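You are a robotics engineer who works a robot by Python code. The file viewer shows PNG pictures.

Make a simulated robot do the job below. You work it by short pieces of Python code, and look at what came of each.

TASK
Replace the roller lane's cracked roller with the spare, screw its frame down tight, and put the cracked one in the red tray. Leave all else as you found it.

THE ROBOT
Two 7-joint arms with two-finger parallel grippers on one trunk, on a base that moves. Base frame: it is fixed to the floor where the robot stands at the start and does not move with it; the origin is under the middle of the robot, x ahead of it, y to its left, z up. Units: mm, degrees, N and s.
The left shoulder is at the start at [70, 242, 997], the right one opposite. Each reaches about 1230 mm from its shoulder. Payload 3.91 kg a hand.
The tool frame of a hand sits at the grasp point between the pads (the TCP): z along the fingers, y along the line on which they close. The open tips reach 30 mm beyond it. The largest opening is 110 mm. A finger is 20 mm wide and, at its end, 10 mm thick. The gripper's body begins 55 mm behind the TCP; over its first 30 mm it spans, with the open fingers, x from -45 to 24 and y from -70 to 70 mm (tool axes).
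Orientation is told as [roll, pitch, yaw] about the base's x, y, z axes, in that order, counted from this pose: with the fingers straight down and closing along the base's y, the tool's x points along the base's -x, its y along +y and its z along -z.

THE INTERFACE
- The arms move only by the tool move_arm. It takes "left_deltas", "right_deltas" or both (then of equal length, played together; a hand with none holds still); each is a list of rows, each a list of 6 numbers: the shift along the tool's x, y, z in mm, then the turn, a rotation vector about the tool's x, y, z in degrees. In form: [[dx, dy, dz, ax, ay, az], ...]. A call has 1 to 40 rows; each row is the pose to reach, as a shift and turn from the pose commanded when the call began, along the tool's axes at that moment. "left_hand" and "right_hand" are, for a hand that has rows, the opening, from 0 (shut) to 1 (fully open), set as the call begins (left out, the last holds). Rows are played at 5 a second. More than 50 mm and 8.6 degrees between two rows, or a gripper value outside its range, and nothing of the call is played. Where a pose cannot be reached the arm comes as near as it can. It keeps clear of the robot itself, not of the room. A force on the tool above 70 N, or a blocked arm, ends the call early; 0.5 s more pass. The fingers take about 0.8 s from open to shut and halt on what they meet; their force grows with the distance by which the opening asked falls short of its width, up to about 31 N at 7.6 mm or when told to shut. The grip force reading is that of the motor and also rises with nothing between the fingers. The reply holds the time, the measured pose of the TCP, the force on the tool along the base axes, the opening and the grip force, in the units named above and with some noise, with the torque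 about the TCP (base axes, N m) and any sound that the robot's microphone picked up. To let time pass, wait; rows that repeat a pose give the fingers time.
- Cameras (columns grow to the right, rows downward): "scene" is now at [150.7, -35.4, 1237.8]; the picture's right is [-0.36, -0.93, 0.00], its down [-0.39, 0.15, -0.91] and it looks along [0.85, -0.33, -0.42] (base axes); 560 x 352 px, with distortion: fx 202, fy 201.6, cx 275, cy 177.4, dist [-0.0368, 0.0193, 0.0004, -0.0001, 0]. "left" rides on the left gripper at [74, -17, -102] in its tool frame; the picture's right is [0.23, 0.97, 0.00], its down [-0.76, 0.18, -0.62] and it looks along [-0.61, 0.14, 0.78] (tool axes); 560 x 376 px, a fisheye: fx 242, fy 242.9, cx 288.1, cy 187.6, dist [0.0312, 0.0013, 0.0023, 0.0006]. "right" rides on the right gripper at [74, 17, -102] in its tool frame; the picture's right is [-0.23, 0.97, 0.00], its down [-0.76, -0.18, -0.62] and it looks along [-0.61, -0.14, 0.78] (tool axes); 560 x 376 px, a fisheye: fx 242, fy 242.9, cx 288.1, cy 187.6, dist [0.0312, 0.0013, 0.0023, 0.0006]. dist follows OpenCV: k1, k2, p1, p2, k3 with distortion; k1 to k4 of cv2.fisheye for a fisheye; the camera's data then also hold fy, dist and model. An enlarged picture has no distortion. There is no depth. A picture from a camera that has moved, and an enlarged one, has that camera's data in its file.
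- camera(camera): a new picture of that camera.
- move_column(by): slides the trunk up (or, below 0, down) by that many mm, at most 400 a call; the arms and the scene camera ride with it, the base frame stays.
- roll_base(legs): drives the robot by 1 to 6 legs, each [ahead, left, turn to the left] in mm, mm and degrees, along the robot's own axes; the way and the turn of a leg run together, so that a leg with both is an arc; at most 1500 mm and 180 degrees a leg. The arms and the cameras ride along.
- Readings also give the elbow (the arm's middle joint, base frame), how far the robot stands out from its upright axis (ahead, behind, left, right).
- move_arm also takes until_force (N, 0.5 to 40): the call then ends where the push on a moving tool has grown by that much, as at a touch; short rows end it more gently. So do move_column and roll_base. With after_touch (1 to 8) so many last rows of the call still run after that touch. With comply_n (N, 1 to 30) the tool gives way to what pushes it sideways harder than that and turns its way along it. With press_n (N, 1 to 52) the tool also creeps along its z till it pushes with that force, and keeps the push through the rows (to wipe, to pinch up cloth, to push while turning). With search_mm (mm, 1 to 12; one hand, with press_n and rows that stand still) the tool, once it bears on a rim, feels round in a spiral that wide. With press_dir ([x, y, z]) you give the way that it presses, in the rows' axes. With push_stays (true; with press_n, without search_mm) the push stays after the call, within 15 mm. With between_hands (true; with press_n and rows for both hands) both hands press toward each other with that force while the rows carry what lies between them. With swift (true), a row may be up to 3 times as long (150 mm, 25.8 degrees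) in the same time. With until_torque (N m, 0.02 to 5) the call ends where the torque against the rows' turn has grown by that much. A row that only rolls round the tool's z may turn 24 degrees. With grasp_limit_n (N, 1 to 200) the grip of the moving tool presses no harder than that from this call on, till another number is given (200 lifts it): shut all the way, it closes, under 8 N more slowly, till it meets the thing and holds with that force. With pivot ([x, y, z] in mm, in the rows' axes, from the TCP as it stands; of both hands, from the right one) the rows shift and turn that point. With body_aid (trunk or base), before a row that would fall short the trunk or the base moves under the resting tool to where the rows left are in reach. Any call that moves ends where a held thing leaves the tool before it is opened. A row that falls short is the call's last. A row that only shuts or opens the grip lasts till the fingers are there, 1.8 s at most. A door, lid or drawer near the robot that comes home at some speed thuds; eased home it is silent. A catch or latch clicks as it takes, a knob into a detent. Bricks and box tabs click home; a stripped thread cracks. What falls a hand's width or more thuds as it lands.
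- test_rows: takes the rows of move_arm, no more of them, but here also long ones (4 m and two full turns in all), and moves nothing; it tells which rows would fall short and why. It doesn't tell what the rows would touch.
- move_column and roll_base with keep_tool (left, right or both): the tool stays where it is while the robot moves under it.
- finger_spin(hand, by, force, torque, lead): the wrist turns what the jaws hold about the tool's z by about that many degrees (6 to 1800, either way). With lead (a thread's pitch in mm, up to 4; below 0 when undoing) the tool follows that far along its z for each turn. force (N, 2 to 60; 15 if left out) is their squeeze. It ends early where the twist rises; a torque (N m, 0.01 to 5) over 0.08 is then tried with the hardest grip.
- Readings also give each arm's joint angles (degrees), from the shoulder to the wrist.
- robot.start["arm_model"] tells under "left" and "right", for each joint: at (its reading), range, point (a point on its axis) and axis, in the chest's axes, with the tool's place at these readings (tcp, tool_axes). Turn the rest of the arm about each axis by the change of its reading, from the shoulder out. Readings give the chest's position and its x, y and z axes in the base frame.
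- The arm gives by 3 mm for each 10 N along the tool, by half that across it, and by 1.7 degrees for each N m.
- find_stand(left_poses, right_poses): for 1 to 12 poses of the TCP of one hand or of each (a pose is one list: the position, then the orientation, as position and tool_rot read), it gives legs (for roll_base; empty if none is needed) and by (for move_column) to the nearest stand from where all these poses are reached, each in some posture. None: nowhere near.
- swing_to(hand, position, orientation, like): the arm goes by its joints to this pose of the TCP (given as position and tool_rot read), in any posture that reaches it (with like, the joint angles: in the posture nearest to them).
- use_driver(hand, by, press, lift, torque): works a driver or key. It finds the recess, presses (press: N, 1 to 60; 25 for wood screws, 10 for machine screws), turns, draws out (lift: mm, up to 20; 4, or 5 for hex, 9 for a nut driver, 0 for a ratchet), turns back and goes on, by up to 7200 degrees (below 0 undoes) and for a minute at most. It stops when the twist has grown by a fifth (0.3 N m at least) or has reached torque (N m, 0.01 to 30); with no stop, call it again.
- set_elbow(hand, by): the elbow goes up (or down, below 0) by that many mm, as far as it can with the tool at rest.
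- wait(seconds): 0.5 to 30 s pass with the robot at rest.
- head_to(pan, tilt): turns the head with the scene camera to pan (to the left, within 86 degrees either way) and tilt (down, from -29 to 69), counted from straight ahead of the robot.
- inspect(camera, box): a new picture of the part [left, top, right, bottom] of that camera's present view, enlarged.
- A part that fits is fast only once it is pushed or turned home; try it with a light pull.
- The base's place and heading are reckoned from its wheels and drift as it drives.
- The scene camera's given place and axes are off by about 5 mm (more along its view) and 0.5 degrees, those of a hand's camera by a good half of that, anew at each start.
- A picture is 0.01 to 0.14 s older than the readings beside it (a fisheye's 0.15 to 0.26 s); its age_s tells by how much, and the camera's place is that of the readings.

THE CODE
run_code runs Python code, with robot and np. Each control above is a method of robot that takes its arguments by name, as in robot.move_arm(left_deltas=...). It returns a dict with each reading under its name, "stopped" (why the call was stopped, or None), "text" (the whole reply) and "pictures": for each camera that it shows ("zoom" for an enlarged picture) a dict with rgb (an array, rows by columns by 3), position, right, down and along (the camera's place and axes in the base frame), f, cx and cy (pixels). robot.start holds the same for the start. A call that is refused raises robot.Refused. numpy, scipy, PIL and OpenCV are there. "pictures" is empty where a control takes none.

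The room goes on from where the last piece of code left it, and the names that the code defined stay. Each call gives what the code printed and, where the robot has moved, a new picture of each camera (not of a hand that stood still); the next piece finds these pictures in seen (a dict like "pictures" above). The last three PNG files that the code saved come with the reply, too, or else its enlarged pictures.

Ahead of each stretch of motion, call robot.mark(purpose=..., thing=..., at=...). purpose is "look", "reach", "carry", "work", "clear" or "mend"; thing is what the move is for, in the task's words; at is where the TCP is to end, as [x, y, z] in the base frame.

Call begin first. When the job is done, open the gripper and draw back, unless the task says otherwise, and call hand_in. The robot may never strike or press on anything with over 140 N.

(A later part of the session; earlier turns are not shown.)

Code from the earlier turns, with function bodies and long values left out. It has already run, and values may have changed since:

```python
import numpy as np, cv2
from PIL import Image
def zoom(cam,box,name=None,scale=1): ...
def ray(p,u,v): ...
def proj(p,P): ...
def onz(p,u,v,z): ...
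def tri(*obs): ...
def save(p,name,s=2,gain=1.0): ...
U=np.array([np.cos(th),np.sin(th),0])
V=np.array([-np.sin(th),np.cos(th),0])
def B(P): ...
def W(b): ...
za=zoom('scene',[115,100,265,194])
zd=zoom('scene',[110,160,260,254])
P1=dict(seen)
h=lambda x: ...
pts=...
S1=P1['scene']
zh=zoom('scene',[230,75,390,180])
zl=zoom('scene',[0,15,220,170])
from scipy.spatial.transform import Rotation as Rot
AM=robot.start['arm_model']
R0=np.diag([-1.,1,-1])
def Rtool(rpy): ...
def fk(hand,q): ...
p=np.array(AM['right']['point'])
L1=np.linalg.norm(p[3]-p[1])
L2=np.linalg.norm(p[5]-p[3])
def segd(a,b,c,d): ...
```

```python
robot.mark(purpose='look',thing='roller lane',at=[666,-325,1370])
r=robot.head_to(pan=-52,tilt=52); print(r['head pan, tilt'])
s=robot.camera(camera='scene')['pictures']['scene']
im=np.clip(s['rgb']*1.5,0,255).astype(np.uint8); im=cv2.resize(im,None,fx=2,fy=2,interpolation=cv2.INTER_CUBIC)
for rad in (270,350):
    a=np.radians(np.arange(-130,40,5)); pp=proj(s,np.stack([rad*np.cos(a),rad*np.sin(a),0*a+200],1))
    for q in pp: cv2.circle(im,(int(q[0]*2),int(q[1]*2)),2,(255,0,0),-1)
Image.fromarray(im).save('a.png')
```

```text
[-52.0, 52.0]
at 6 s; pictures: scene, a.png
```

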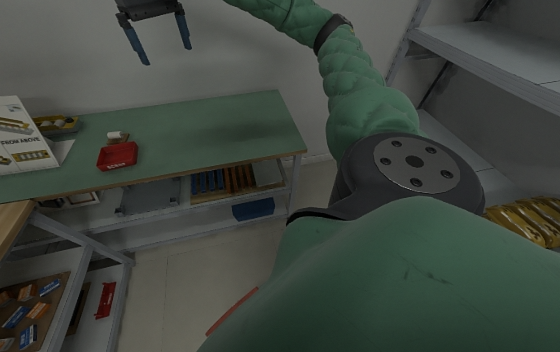

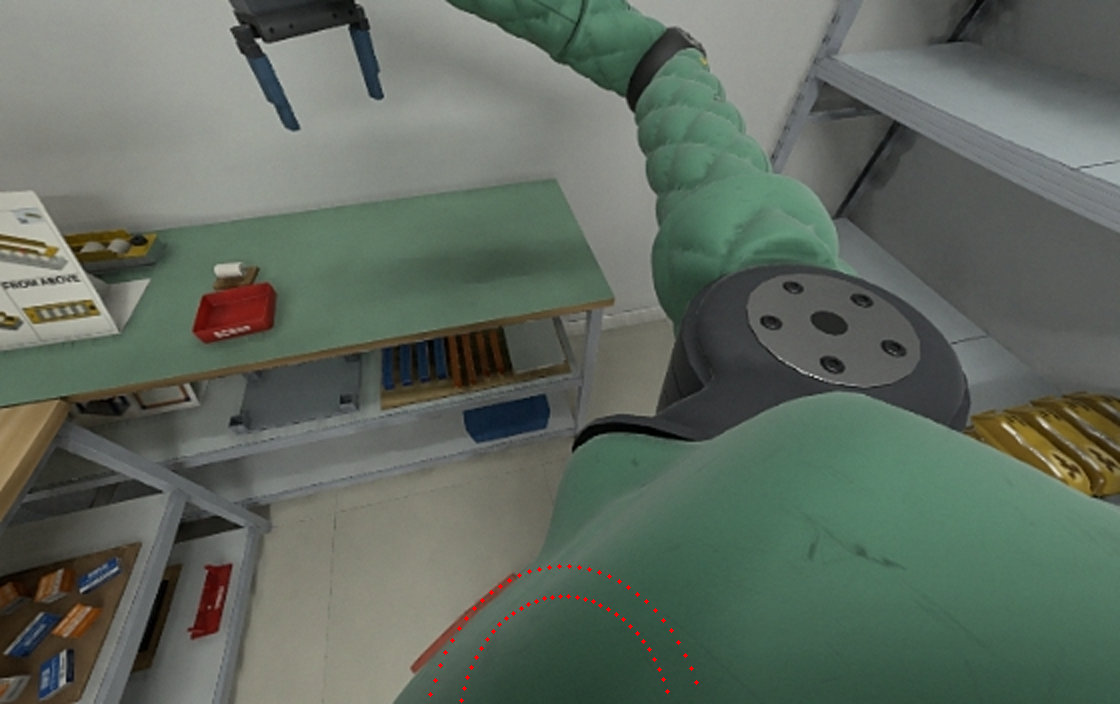

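```python
for z in (100,200,300,1300):
    print(z,[onz(s,h(u),h(v),z).round() for u,v in [(412,667),(460,618),(515,573)]])
zz=zoom('scene',[180,270,300,345],'a.png',2)
print(s['position'])
print('leg',B(onz(s,h(268),h(533),0)),B(onz(s,h(215),h(700),100)), B(onz(s,h(400),h(478),100)))
```

```text
100 [array([408., 185., 100.]), array([386.,  16., 100.]), array([ 336., -180.,  100.])]
200 [array([388., 167., 200.]), array([367.,  11., 200.]), array([ 321., -172.,  200.])]
300 [array([367., 150., 300.]), array([348.,   5., 300.]), array([ 305., -164.,  300.])]
1300 [array([ 162.,  -20., 1300.]), array([ 159.,  -49., 1300.]), array([ 150.,  -82., 1300.])]
[ 112.2  -62.4 1545.5]
leg [-41.8  49.3   0. ] [-505.6   52.6  100. ] [  10.4 -451.   100. ]
at 6 s; pictures: a.png
```

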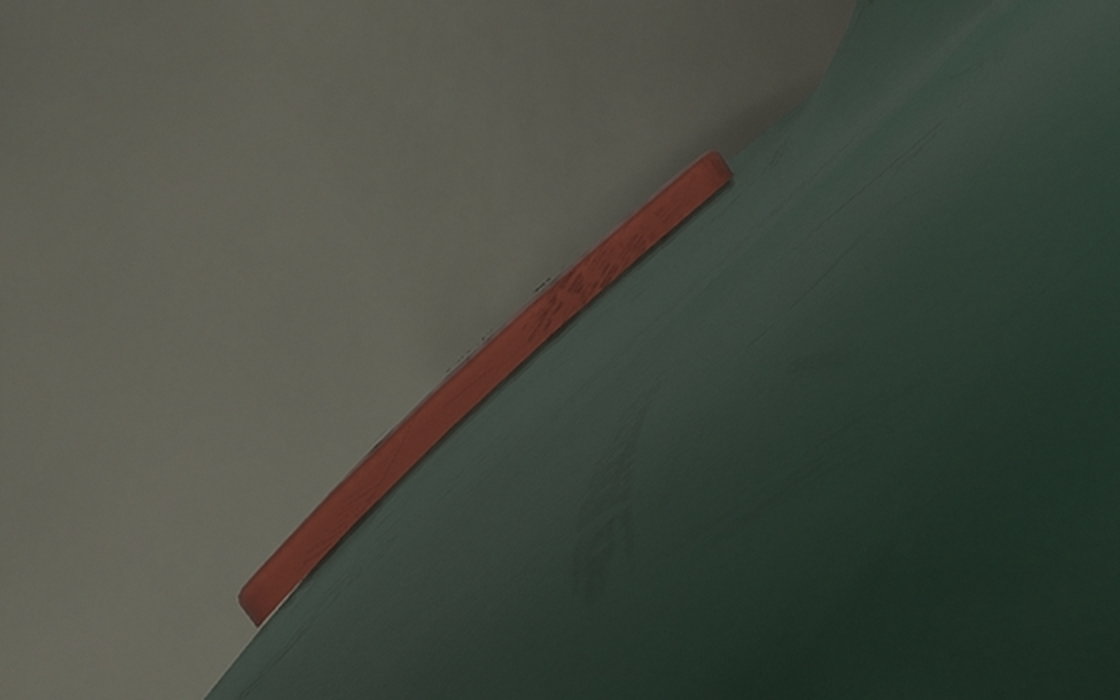

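```python
robot.mark(purpose='reach',thing='roller lane',at=[float(x) for x in W((225,56,1370))])
r=robot.roll_base(legs=[[634,8,24]]); print(r['text'])
print(B(r['robot x, y, heading'][:2]+[0]),B(r['right_position']),B(r['right_elbow']))
```

```text
time: 13.8
left_position: [1176.7, 619.4, 1456.9]
left_tool_rot: [0.1, 0.1, 24.7]
left_ft_force: [1.5, 0.1, 0.8]
left_moment: [-0.01, -0.02, -0.01]
left_opening: 110.0
left_grasp_force: 0.1
left_joint angles: [99.8, 43.1, -68.3, 103.2, 104.2, -115.4, 64.7]
left_elbow: [797.5, 874.1, 1431.6]
right_position: [1347.3, 123.4, 1370.2]
right_tool_rot: [0.1, 0.1, 24.7]
right_ft_force: [-0.2, 0.3, 0.3]
right_moment: [0.02, 0.01, 0.01]
right_opening: 109.8
right_grasp_force: 0.1
right_joint angles: [86.6, 58.2, -59.8, 114.5, -80.1, 115.2, -122.0]
right_elbow: [1239.9, -322.3, 1349.6]
trunk travel left (down, up): [-792.0, 148.0]
robot x, y, heading: [606.5, 140.1, 24.9]
stands out: [779.0, 270.0, 680.0, 781.0]
chest position: [620.1, 145.5, 1345.8]
chest axes: [[0.9085, 0.4178, -0.0091], [-0.4178, 0.9085, 0.0009], [0.0087, 0.003, 1.0]]
head pan, tilt: [-52.0, 52.0]
[-382.2 -382.2    0. ] [ 211.8   60.7 1370.2] [ 401.6 -356.6 1349.6]
at 14 s; pictures: scene, right, left
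```

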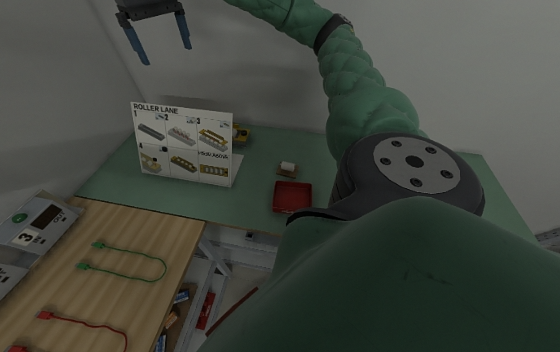

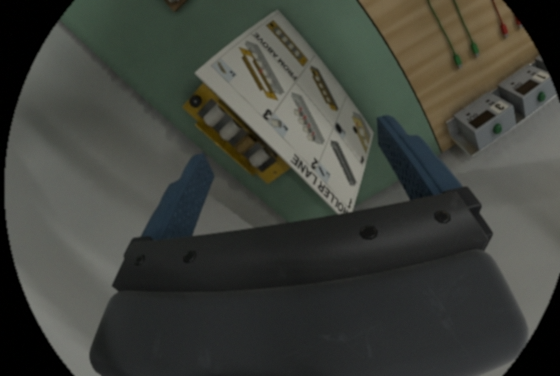

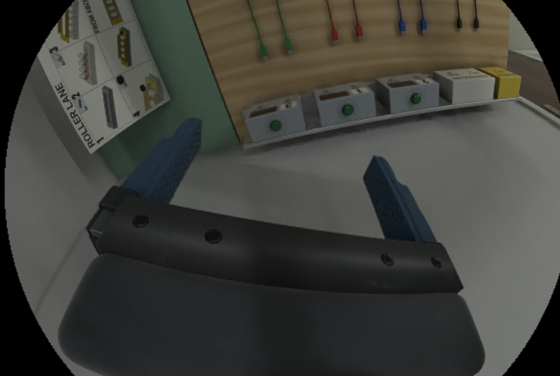

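```python
P2=dict(seen)
zr=zoom('right',[160,70,320,190]); save(zr,'a.png',2,1.8)
zs=zoom('scene',[210,100,330,220]); save(zs,'b.png',2,1.8)
zr2=zoom('right',[150,0,400,220]); save(zr2,'c.png',2,1.5)
```

```text
at 14 s; pictures: a.png, b.png, c.png
```

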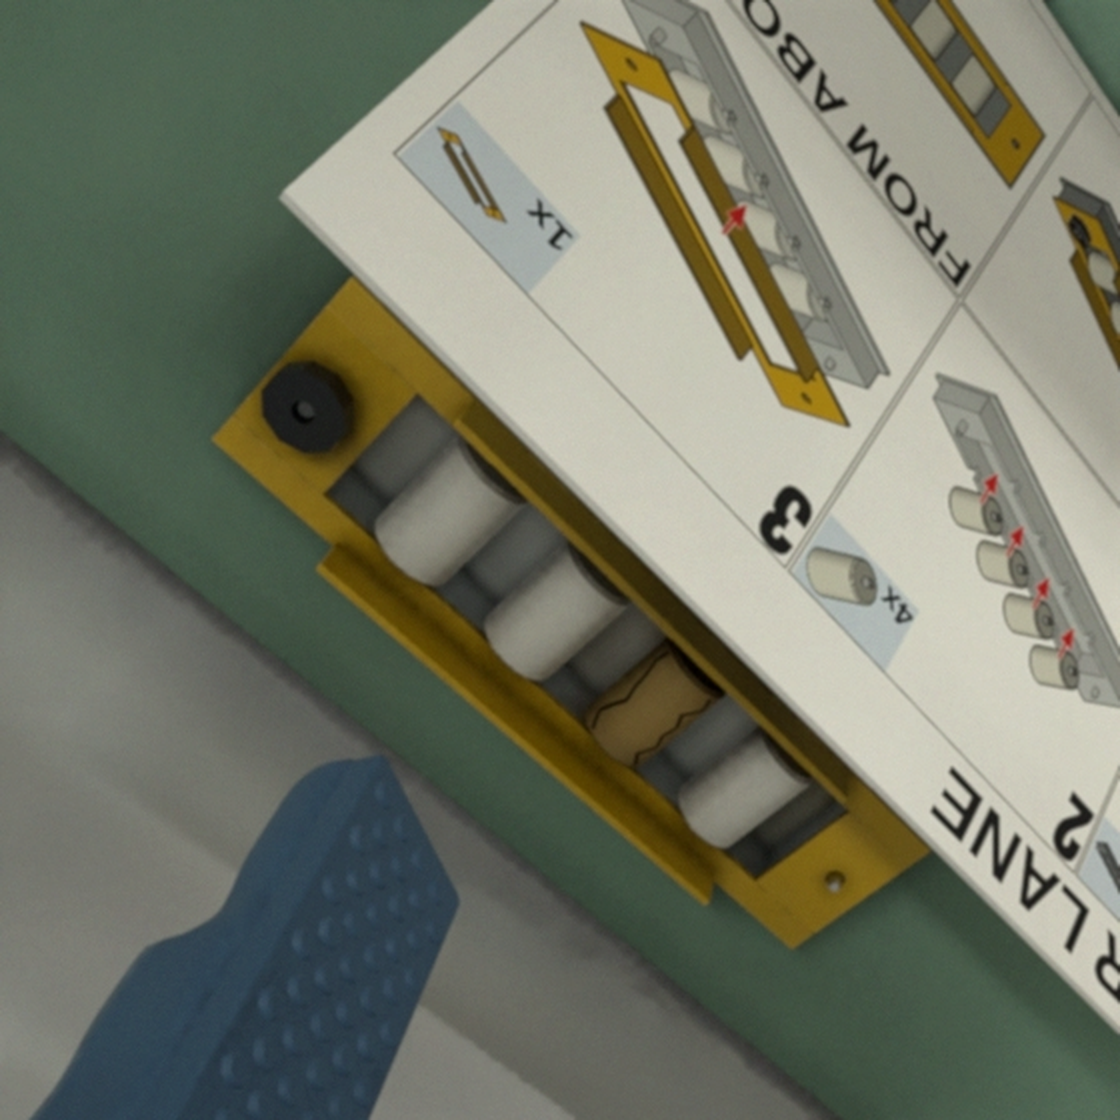

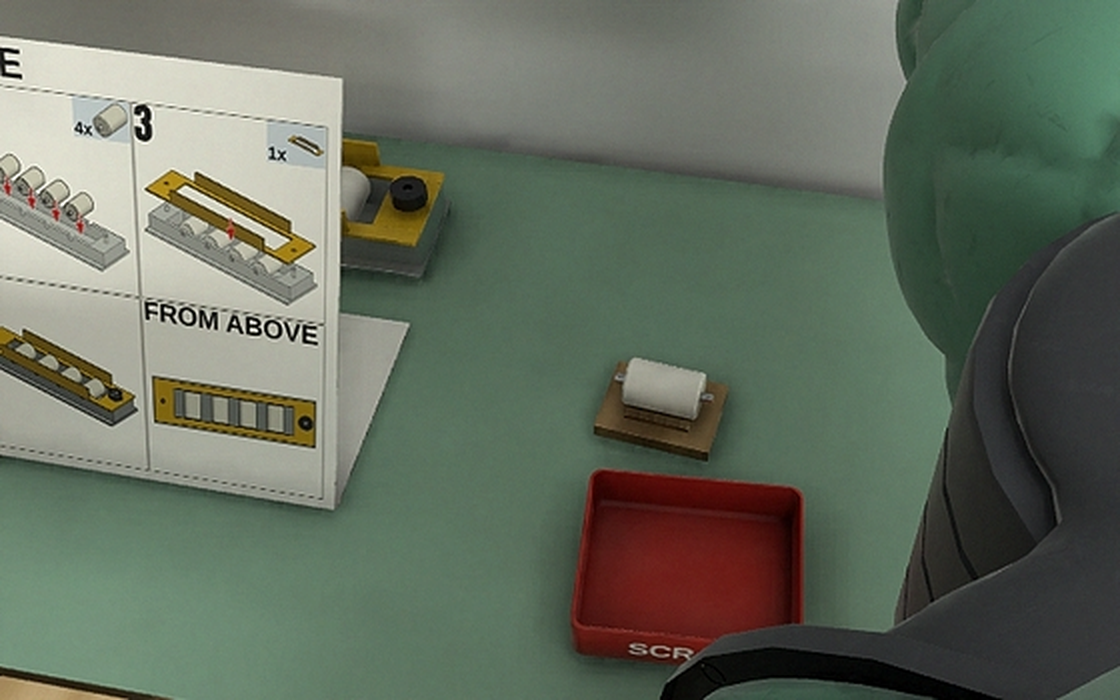

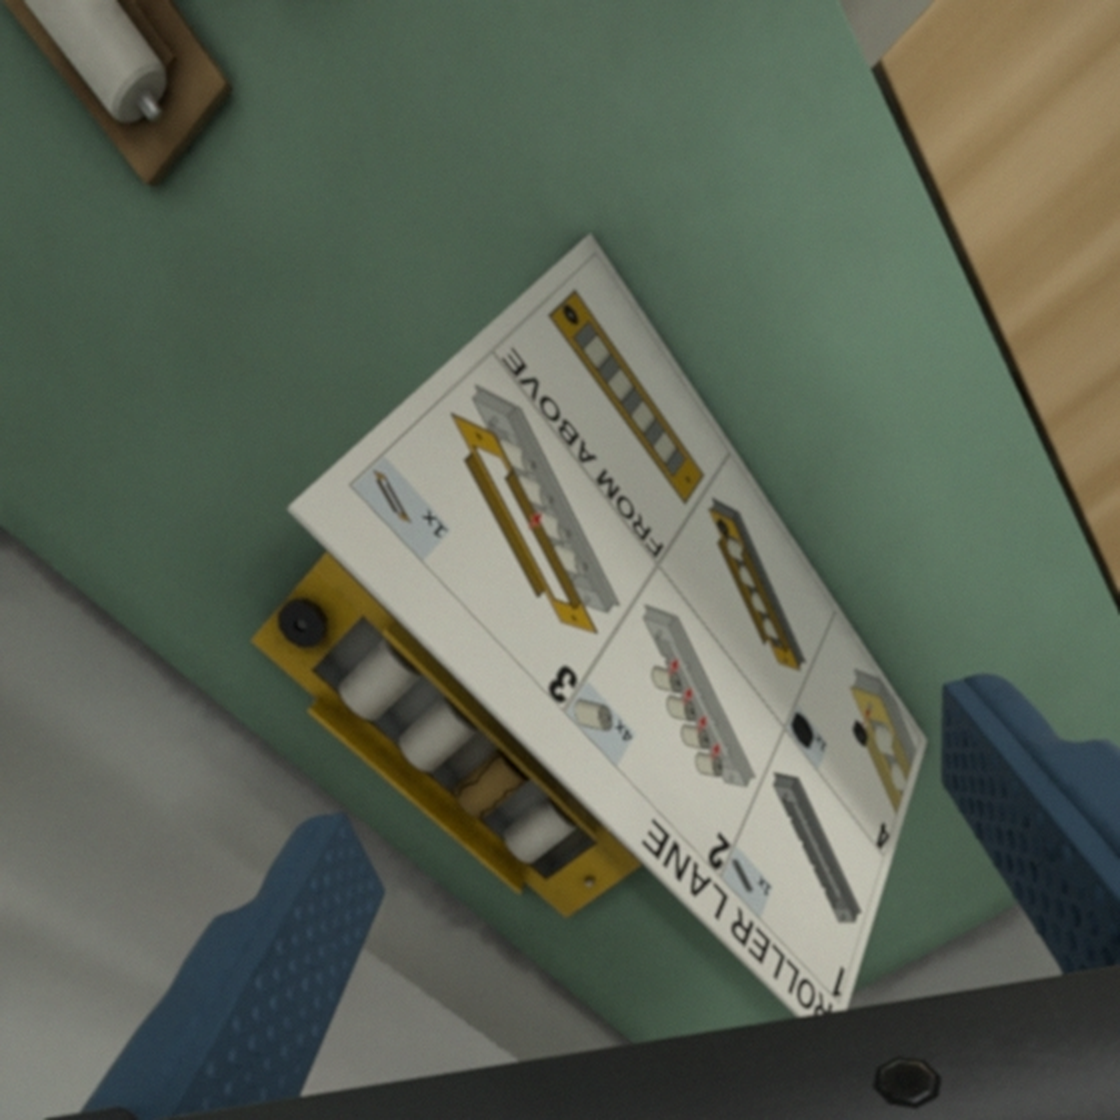

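```python
def T(n,*obs):
    X,e=tri(*[(p,h(u),h(v)) for p,u,v in obs]); print(n,X,B(X),e); return X
def Z(n,p,u,v,z):
    X=onz(p,h(u),h(v),z); print(n,X.round(1),B(X)); return X
T('nut',(zs,408,187),(zr,303,410))
T('frame br',(zs,444,173),(zr,212,440))
T('rail br',(zs,376,143),(zr,317,570))
T('sign tr',(zs,342,78),(zr,281,196))
T('sign br',(zs,333,507),(zr2,590,235))
T('wood',(zr2,878,68),(P2['scene'],206*2,221*2))
for n,(u,v,z) in dict(br=(212,440,885),bl=(793,949,885),pin=(835,880,885),w1=(418,394,885),w2=(325,495,885),w3=(757,880,885),r1=(317,570,911),r2=(710,905,911),r3=(455,423,911),r4=(845,813,911)).items(): Z(n,zr,u,v,z)
Z('wall',zr2,0,528,847);Z('wall',zr2,630,1040,847);Z('signbl',zr2,927,741,852)
Z('sp1',zs,616,377,874);Z('sp2',zs,713,398,874)
for u,v in [(591,469),(804,488),(571,624)]: Z('tray',zs,u,v,882)
```

```text
nut [1495.2  -91.4  900.4] [460.6 -17.5 900.4] [3.3, 3.3]
frame br [1523.  -134.7  879.6] [509.2 -34.5 879.6] [2.7, 2.7]
rail br [1559.7  -88.1  902.8] [509.4  24.8 902.8] [3.0, 3.0]
sign tr [1366.3  -22.2 1108.1] [ 316.5  -42.3 1108.1] [2.3, 2.3]
sign br [1246.3   72.8  854.4] [163.4 -41.4 854.4] [3.5, 3.5]
wood [1147.3  211.4  847.7] [1.000e-01 6.900e+00 8.477e+02] [6.1, 6.1]
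br [1520.3 -129.6  885. ] [503.9 -32.2 885. ]
bl [1729.  138.  885.] [503.7 307.2 885. ]
pin [1682.2  151.8  885. ] [458.3 289.3 885. ]
w1 [1485.3  -48.4  885. ] [426.4  10.3 885. ]
w2 [1534.2  -86.1  885. ] [488.2  10.7 885. ]
w3 [1690.   114.1  885. ] [487.6 264.3 885. ]
r1 [1555.1  -82.2  911. ] [502.2  26.6 911. ]
r2 [1690.5   93.7  911. ] [500.6 248.6 911. ]
r3 [1484.   -27.8  911. ] [412.7  25.7 911. ]
r4 [1626.5  148.   911. ] [416.7 252.  911. ]
wall [1488.9 -314.7  847. ] [ 593.2 -197.4  847. ]
wall [1918.6  237.2  847. ] [592.  502.1 847. ]
signbl [1506.5  409.7  852. ] [161.  384.3 852. ]
sp1 [1248.5 -162.5  874. ] [ 310.1 -225.4  874. ]
sp2 [1196.8 -217.8  874. ] [ 303.3 -300.9  874. ]
tray [1173.9 -102.3  882. ] [ 214.1 -223.9  882. ]
tray [1091.1 -227.9  882. ] [ 226.2 -373.9  882. ]
tray [1068.9  -33.4  882. ] [  89.  -234.3  882. ]
at 14 s; pictures: none, as the robot has not moved
```

```python
from scipy.spatial.transform import Slerp
from scipy.ndimage import gaussian_filter1d
last=r
def cur(): return np.array(last['right_position'],float),Rtool(last['right_tool_rot'])
def RU(yu): return Rtool([0,0,yu-38])
def show(r):
    ro=r['right_tool_rot']; f=np.array(r['right_ft_force'])
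    print('t',r['time'],'stop',r['stopped'],'| B',B(r['right_position']),'rot',ro[0],ro[1],'yu',round((ro[2]+38+180)%360-180,1),'| F(uvz)',np.array([f@U,f@V,f[2]]).round(1),'M',r['right_moment'],'| open',r['right_opening'],r['right_grasp_force'],'| elbow',B(r['right_elbow']),'q',r['right_joint angles'])
    for l in r['text'].split('\n'):
        if l.split(':')[0] not in robot.start: print('   >',l)
def plan(wps,step=40,astep=7.5,blend=25,start=None):
    # wps: list of (bench xyz, yaw_u or rotation matrix)
    p0,Rc=start if start is not None else cur()
    Ps=[p0]+[W(w[0]) for w in wps]; Rs=[Rc]+[RU(w[1]) if np.isscalar(w[1]) else w[1] for w in wps]
    rs=Rot.from_matrix(np.array(Rs)); Ps=np.array(Ps)
    d=[max(np.linalg.norm(Ps[i+1]-Ps[i])/step,np.degrees((rs[i].inv()*rs[i+1]).magnitude())/astep,1e-3) for i in range(len(Ps)-1)]
    t=np.r_[0,np.cumsum(d)]; N=600; tt=np.linspace(0,t[-1],N)
    PP=np.stack([np.interp(tt,t,Ps[:,k]) for k in range(3)],1)
    if len(wps)>1 and blend:
        sg=blend/step/t[-1]*N*0.6
        ext=np.vstack([2*PP[0]-PP[:0:-1],PP,2*PP[-1]-PP[-2::-1]]); PP=gaussian_filter1d(ext,sg,axis=0)[N-1:2*N-1]
    n=int(np.ceil(t[-1]+1.2)); w=np.ones(n); w[0]=w[-1]=0.4 if n>2 else 1
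    ts=np.cumsum(w)/w.sum()*t[-1]; ts[-1]=t[-1]; sl=Slerp(t,rs)
    rows=[]
    for x in ts:
        P=np.array([np.interp(x,tt,PP[:,k]) for k in range(3)]); Rm=sl(x).as_matrix()
        rows.append([float(a) for a in np.r_[Rc.T@(P-p0),np.degrees(Rot.from_matrix(Rc.T@Rm).as_rotvec())]])
    return rows
def go(wps,op=None,step=40,astep=7.5,blend=25,**kw):
    global last
    rows=plan(wps,step,astep,blend)
    if op is not None: kw['right_hand']=op/110
    last=robot.move_arm(right_deltas=rows,**kw); show(last); return last
def mark(p,t,b): robot.mark(purpose=p,thing=t,at=[float(x) for x in W(b).round(1)])
wp=[((450,-16,1270),20),((460,-16,1070),0)]
rows=plan(wp); print(len(rows)); tr=robot.test_rows(right_deltas=rows); print(tr['text'])
```

```text
13
every row is in reach
at 14 s; pictures: scene
```

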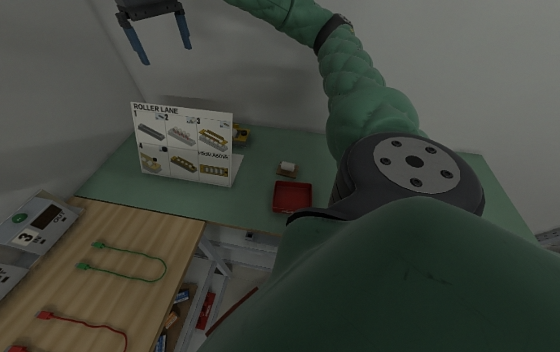

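```python
mark('reach','frame nut',(460,-16,917))
go(wp,op=56)
A1=robot.camera(camera='right')['pictures']['right']; T1=cur()
save(A1,'a.png',2,1.6)
```

```text
t 17.6 stop None | B [ 460.3  -17.1 1073.5] rot -0.1 0.2 yu 0.3 | F(uvz) [-0.5 -0.2  0.4] M [0.0, 0.04, 0.03] | open 55.9 0.1 | elbow [ 398.4 -522.1 1311.2] q [76.5, 75.8, -82.1, 101.3, -94.5, 85.3, -92.2]
   > right joints allow a turn about the tool's z of: [260.0, -80.0]
at 18 s; pictures: scene, right, a.png
```

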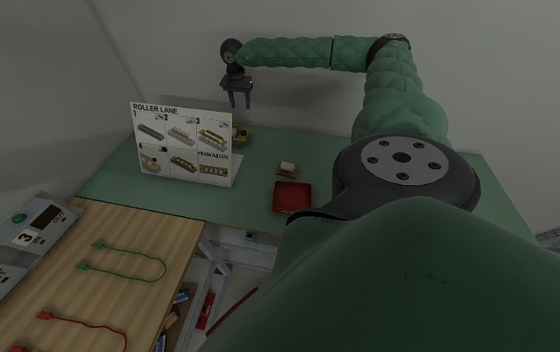

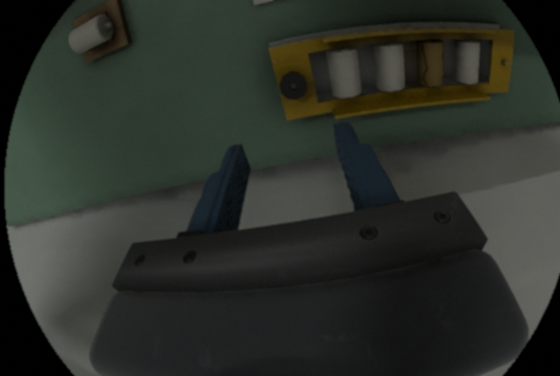

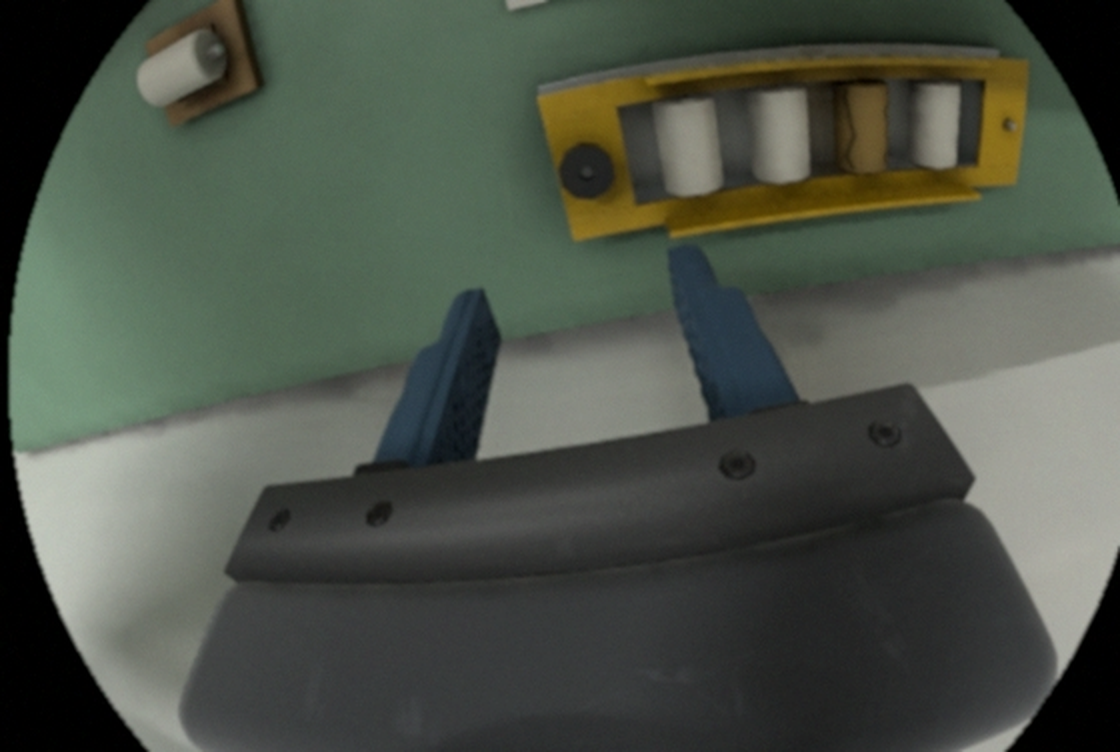

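```python
a1=zoom('right',[255,20,375,135]); save(a1,'a.png',2,2.2)
a2=zoom('right',[400,10,525,120]); save(a2,'b.png',2,2.2)
a3=zoom('right',[195,100,395,230]); save(a3,'c.png',2,2.2)
a4=zoom('right',[55,0,145,75])
print(a1['rgb'].shape,a1['f'],a1['cx'],a1['cy'])
```

```text
(560, 560, 3) 891.9 154.8 756.6
at 18 s; pictures: a.png, b.png, c.png
```

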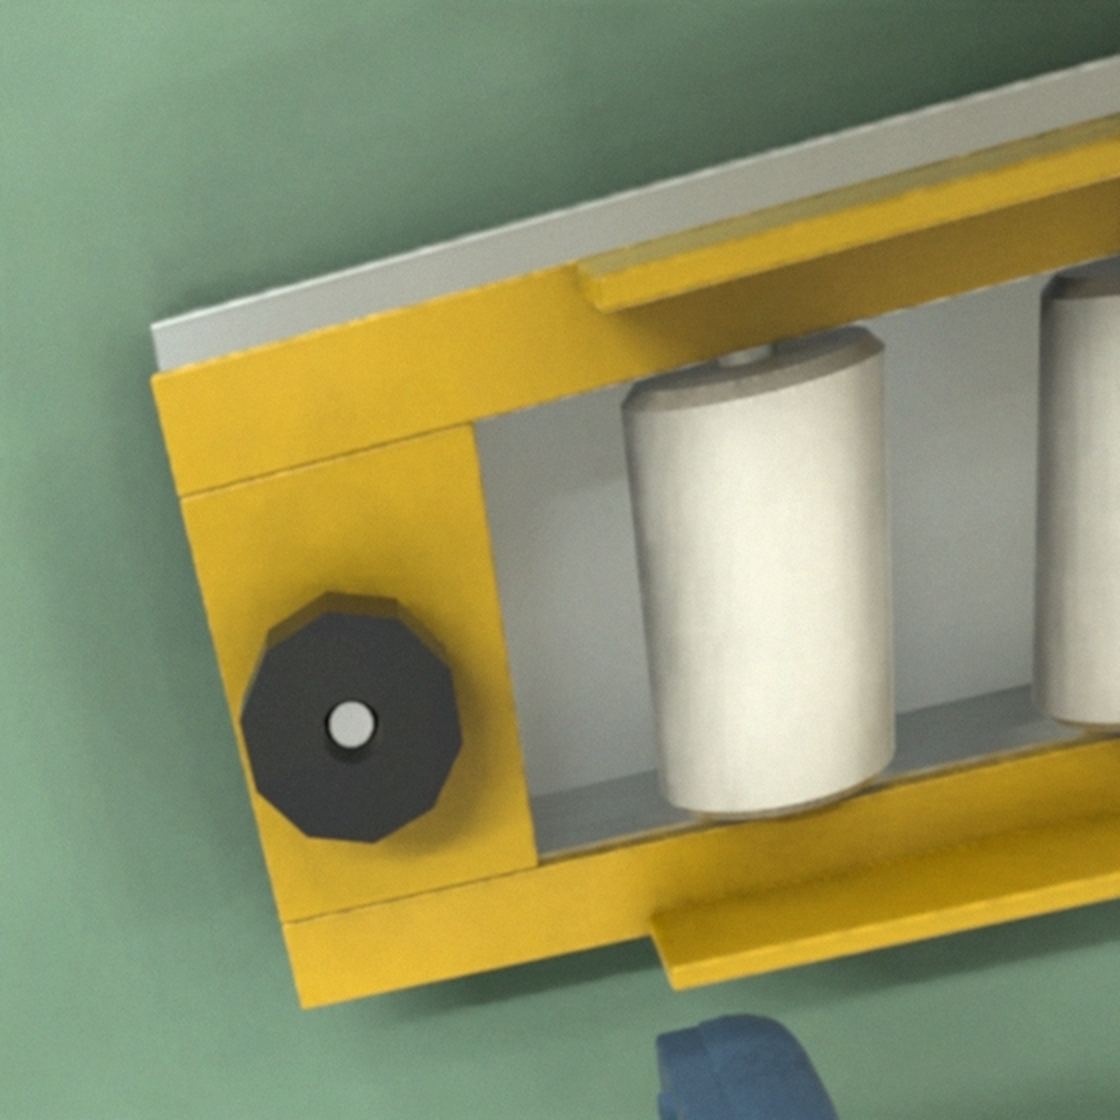

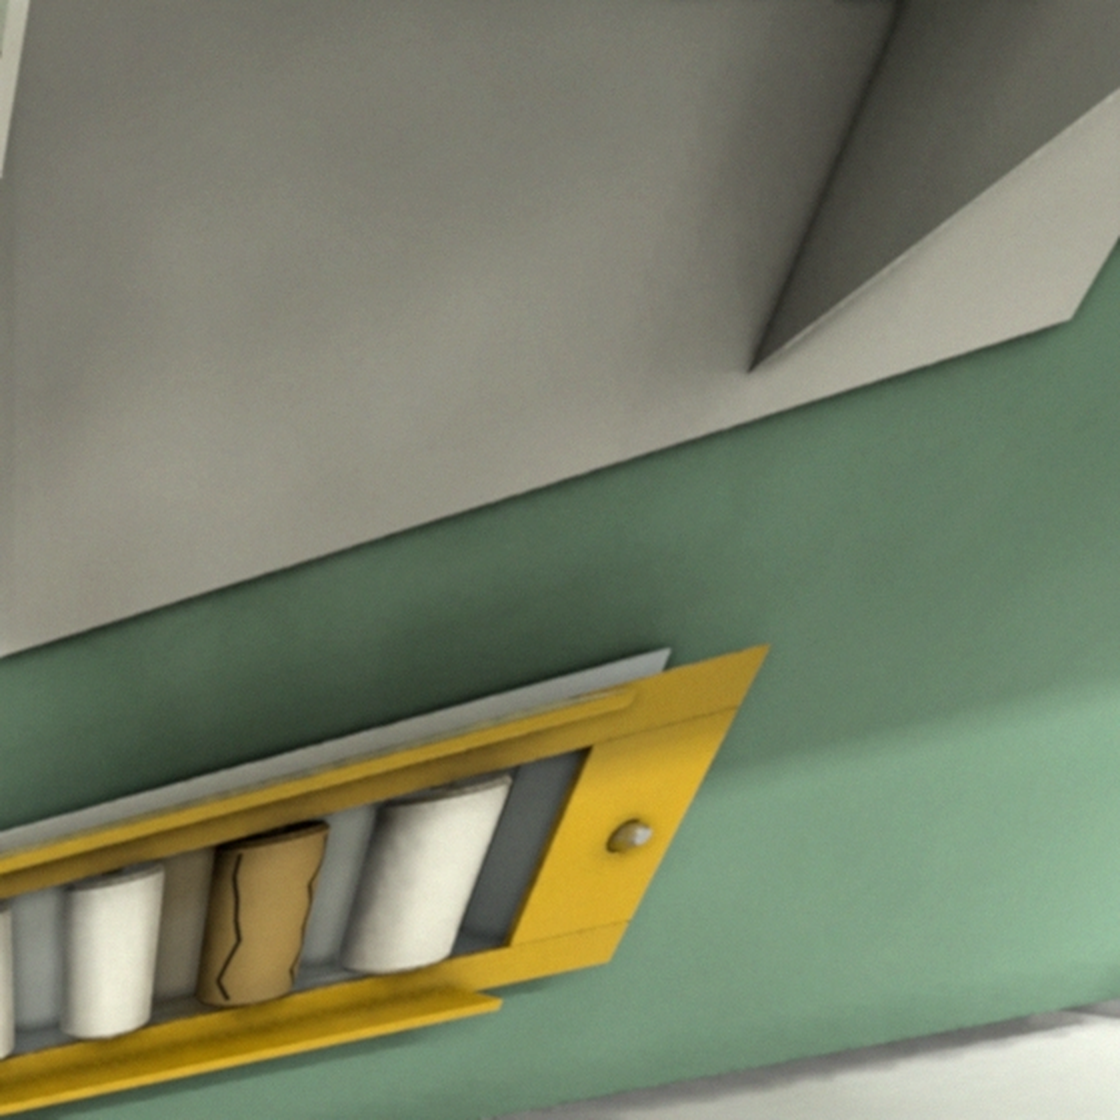

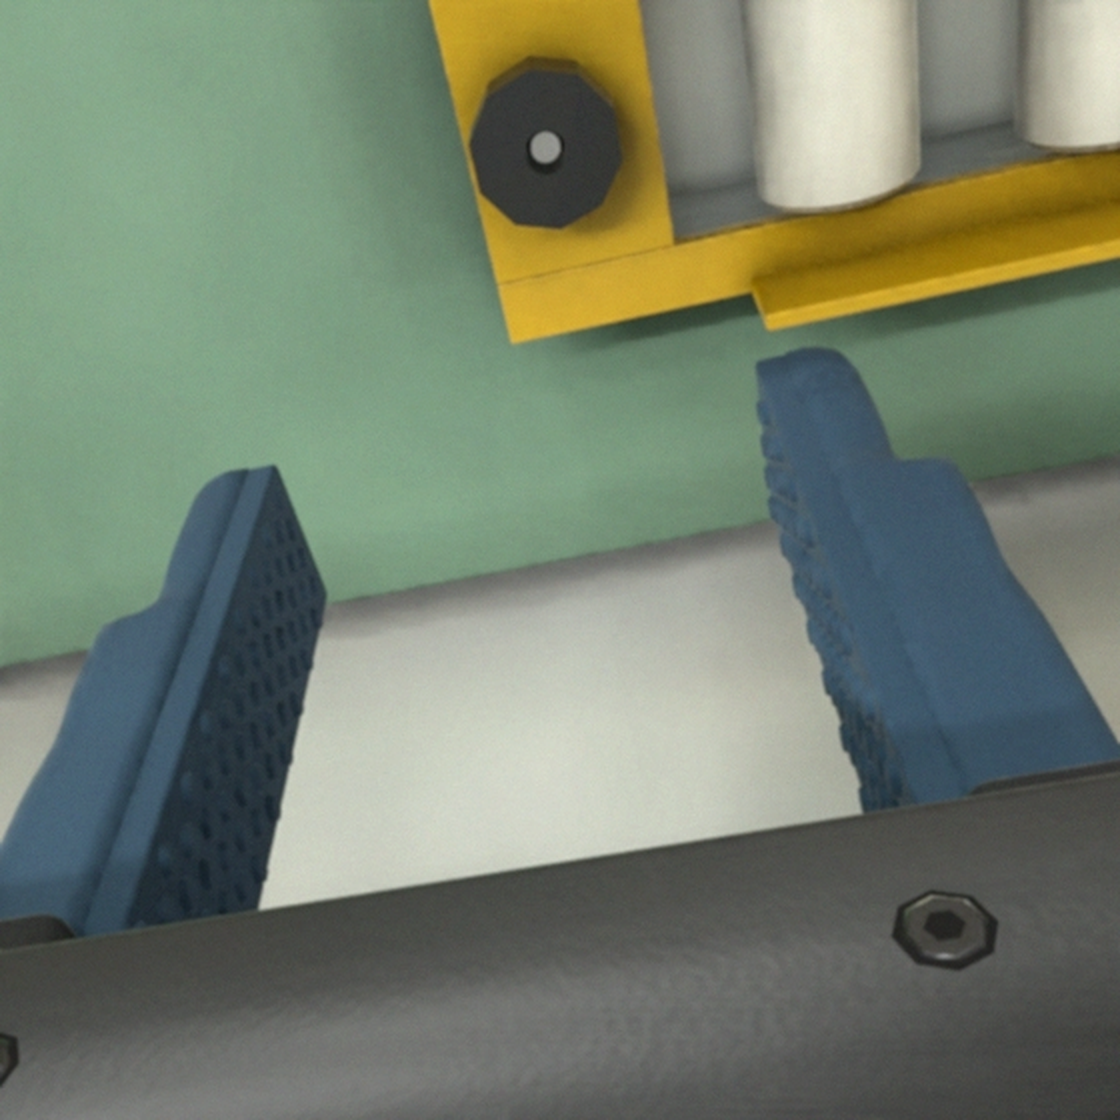

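```python
T('nut',(a1,351,729),(zr,303,410))
T('frame br',(a1,301,1008),(zr,212,440))
T('w1',(a1,472,423),(zr,418,394))
T('w2',(a1,538,866),(zr,325,495))
T('rail br',(a1,675,990),(zr,317,570))
T('rail fr',(a1,604,311),(zr,455,423))
T('frame bl',(a2,610,961),(zr,793,949))
T('rail bl',(a2,499,1010),(zr,710,905))
T('w3',(a2,509,945),(zr,757,880))
p,Rc=T1
for t in [(10,-28,30),(-10,-28,30),(10,28,30),(-10,28,30)]: print(t,(proj(a3,p+Rc@np.array(t))[0]+.5)*2-.5)
print('cam in tool',Rc.T@(a3['position']-p))
nv=[(332,611),(397,615),(447,663),(462,735),(434,803),(374,843),(308,838),(256,792),(241,720),(269,650)]
NV=np.array([B(onz(a1,h(u),h(v),902)) for u,v in nv]); c=NV.mean(0); print(c,np.linalg.norm(NV-c,axis=1).round(1),np.degrees(np.arctan2(*(NV-c)[:,[1,0]].T)).round())
```

```text
nut [1493.4  -84.7  906.2] [455.1 -13.3 906.2] [1.5, 1.5]
frame br [1518.8 -126.8  889.4] [501.  -30.9 889.4] [1.1, 1.1]
w1 [1483.7  -46.1  891.3] [423.7  11.1 891.3] [0.9, 0.9]
w2 [1533.   -84.2  889.2] [486.   11.4 889.2] [0.8, 0.8]
rail br [1551.7  -78.9  919.7] [497.5  27.1 919.7] [0.9, 0.9]
rail fr [1484.8  -26.5  912.3] [412.5  27.2 912.3] [1.6, 1.6]
frame bl [1723.   137.5  893.5] [499.2 303.1 893.5] [0.4, 0.4]
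rail bl [1689.9   93.4  913.5] [500.3 248.  913.5] [1.1, 1.1]
w3 [1685.2  113.9  892.7] [484.  261.2 892.7] [0.5, 0.5]
(10, -28, 30) [284.6154346  490.91284841]
(-10, -28, 30) [336.86919334 621.92102861]
(10, 28, 30) [746.44184751 393.04946052]
(-10, 28, 30) [764.7707614  538.66662124]
cam in tool [  75.78400714   16.47172785 -101.56498631]
[456.12 -11.87 902.  ] [15.9 16.3 16.  16.1 16.2 16.6 16.7 16.7 16.1 16. ] [ 178.  145.  111.   75.   37.   -0.  -35.  -71. -107. -145.]
at 18 s; pictures: none, as the robot has not moved
```

```python
go([((457,-14,962),-72)],op=46)
T2=cur()
b1=zoom('right',[190,50,400,230]); save(b1,'a.png',2,2.2)
b2=zoom('right',[120,0,480,240]); save(b2,'b.png',2,2.2)
zs2=zoom('scene',[215,95,279,155]); save(zs2,'c.png',2,1.8)
```

```text
t 20.3 stop None | B [456.2 -13.8 961.5] rot 0.0 0.1 yu -72.1 | F(uvz) [ 0.4 -0.6  0.4] M [-0.01, -0.01, 0.03] | open 46.1 0.0 | elbow [ 400.5 -505.2 1282. ] q [68.5, 73.3, -83.9, 98.2, -98.7, 76.0, -19.6]
   > right joints allow a turn about the tool's z of: [190.0, -150.0]
at 20 s; pictures: scene, right, a.png, b.png, c.png
```

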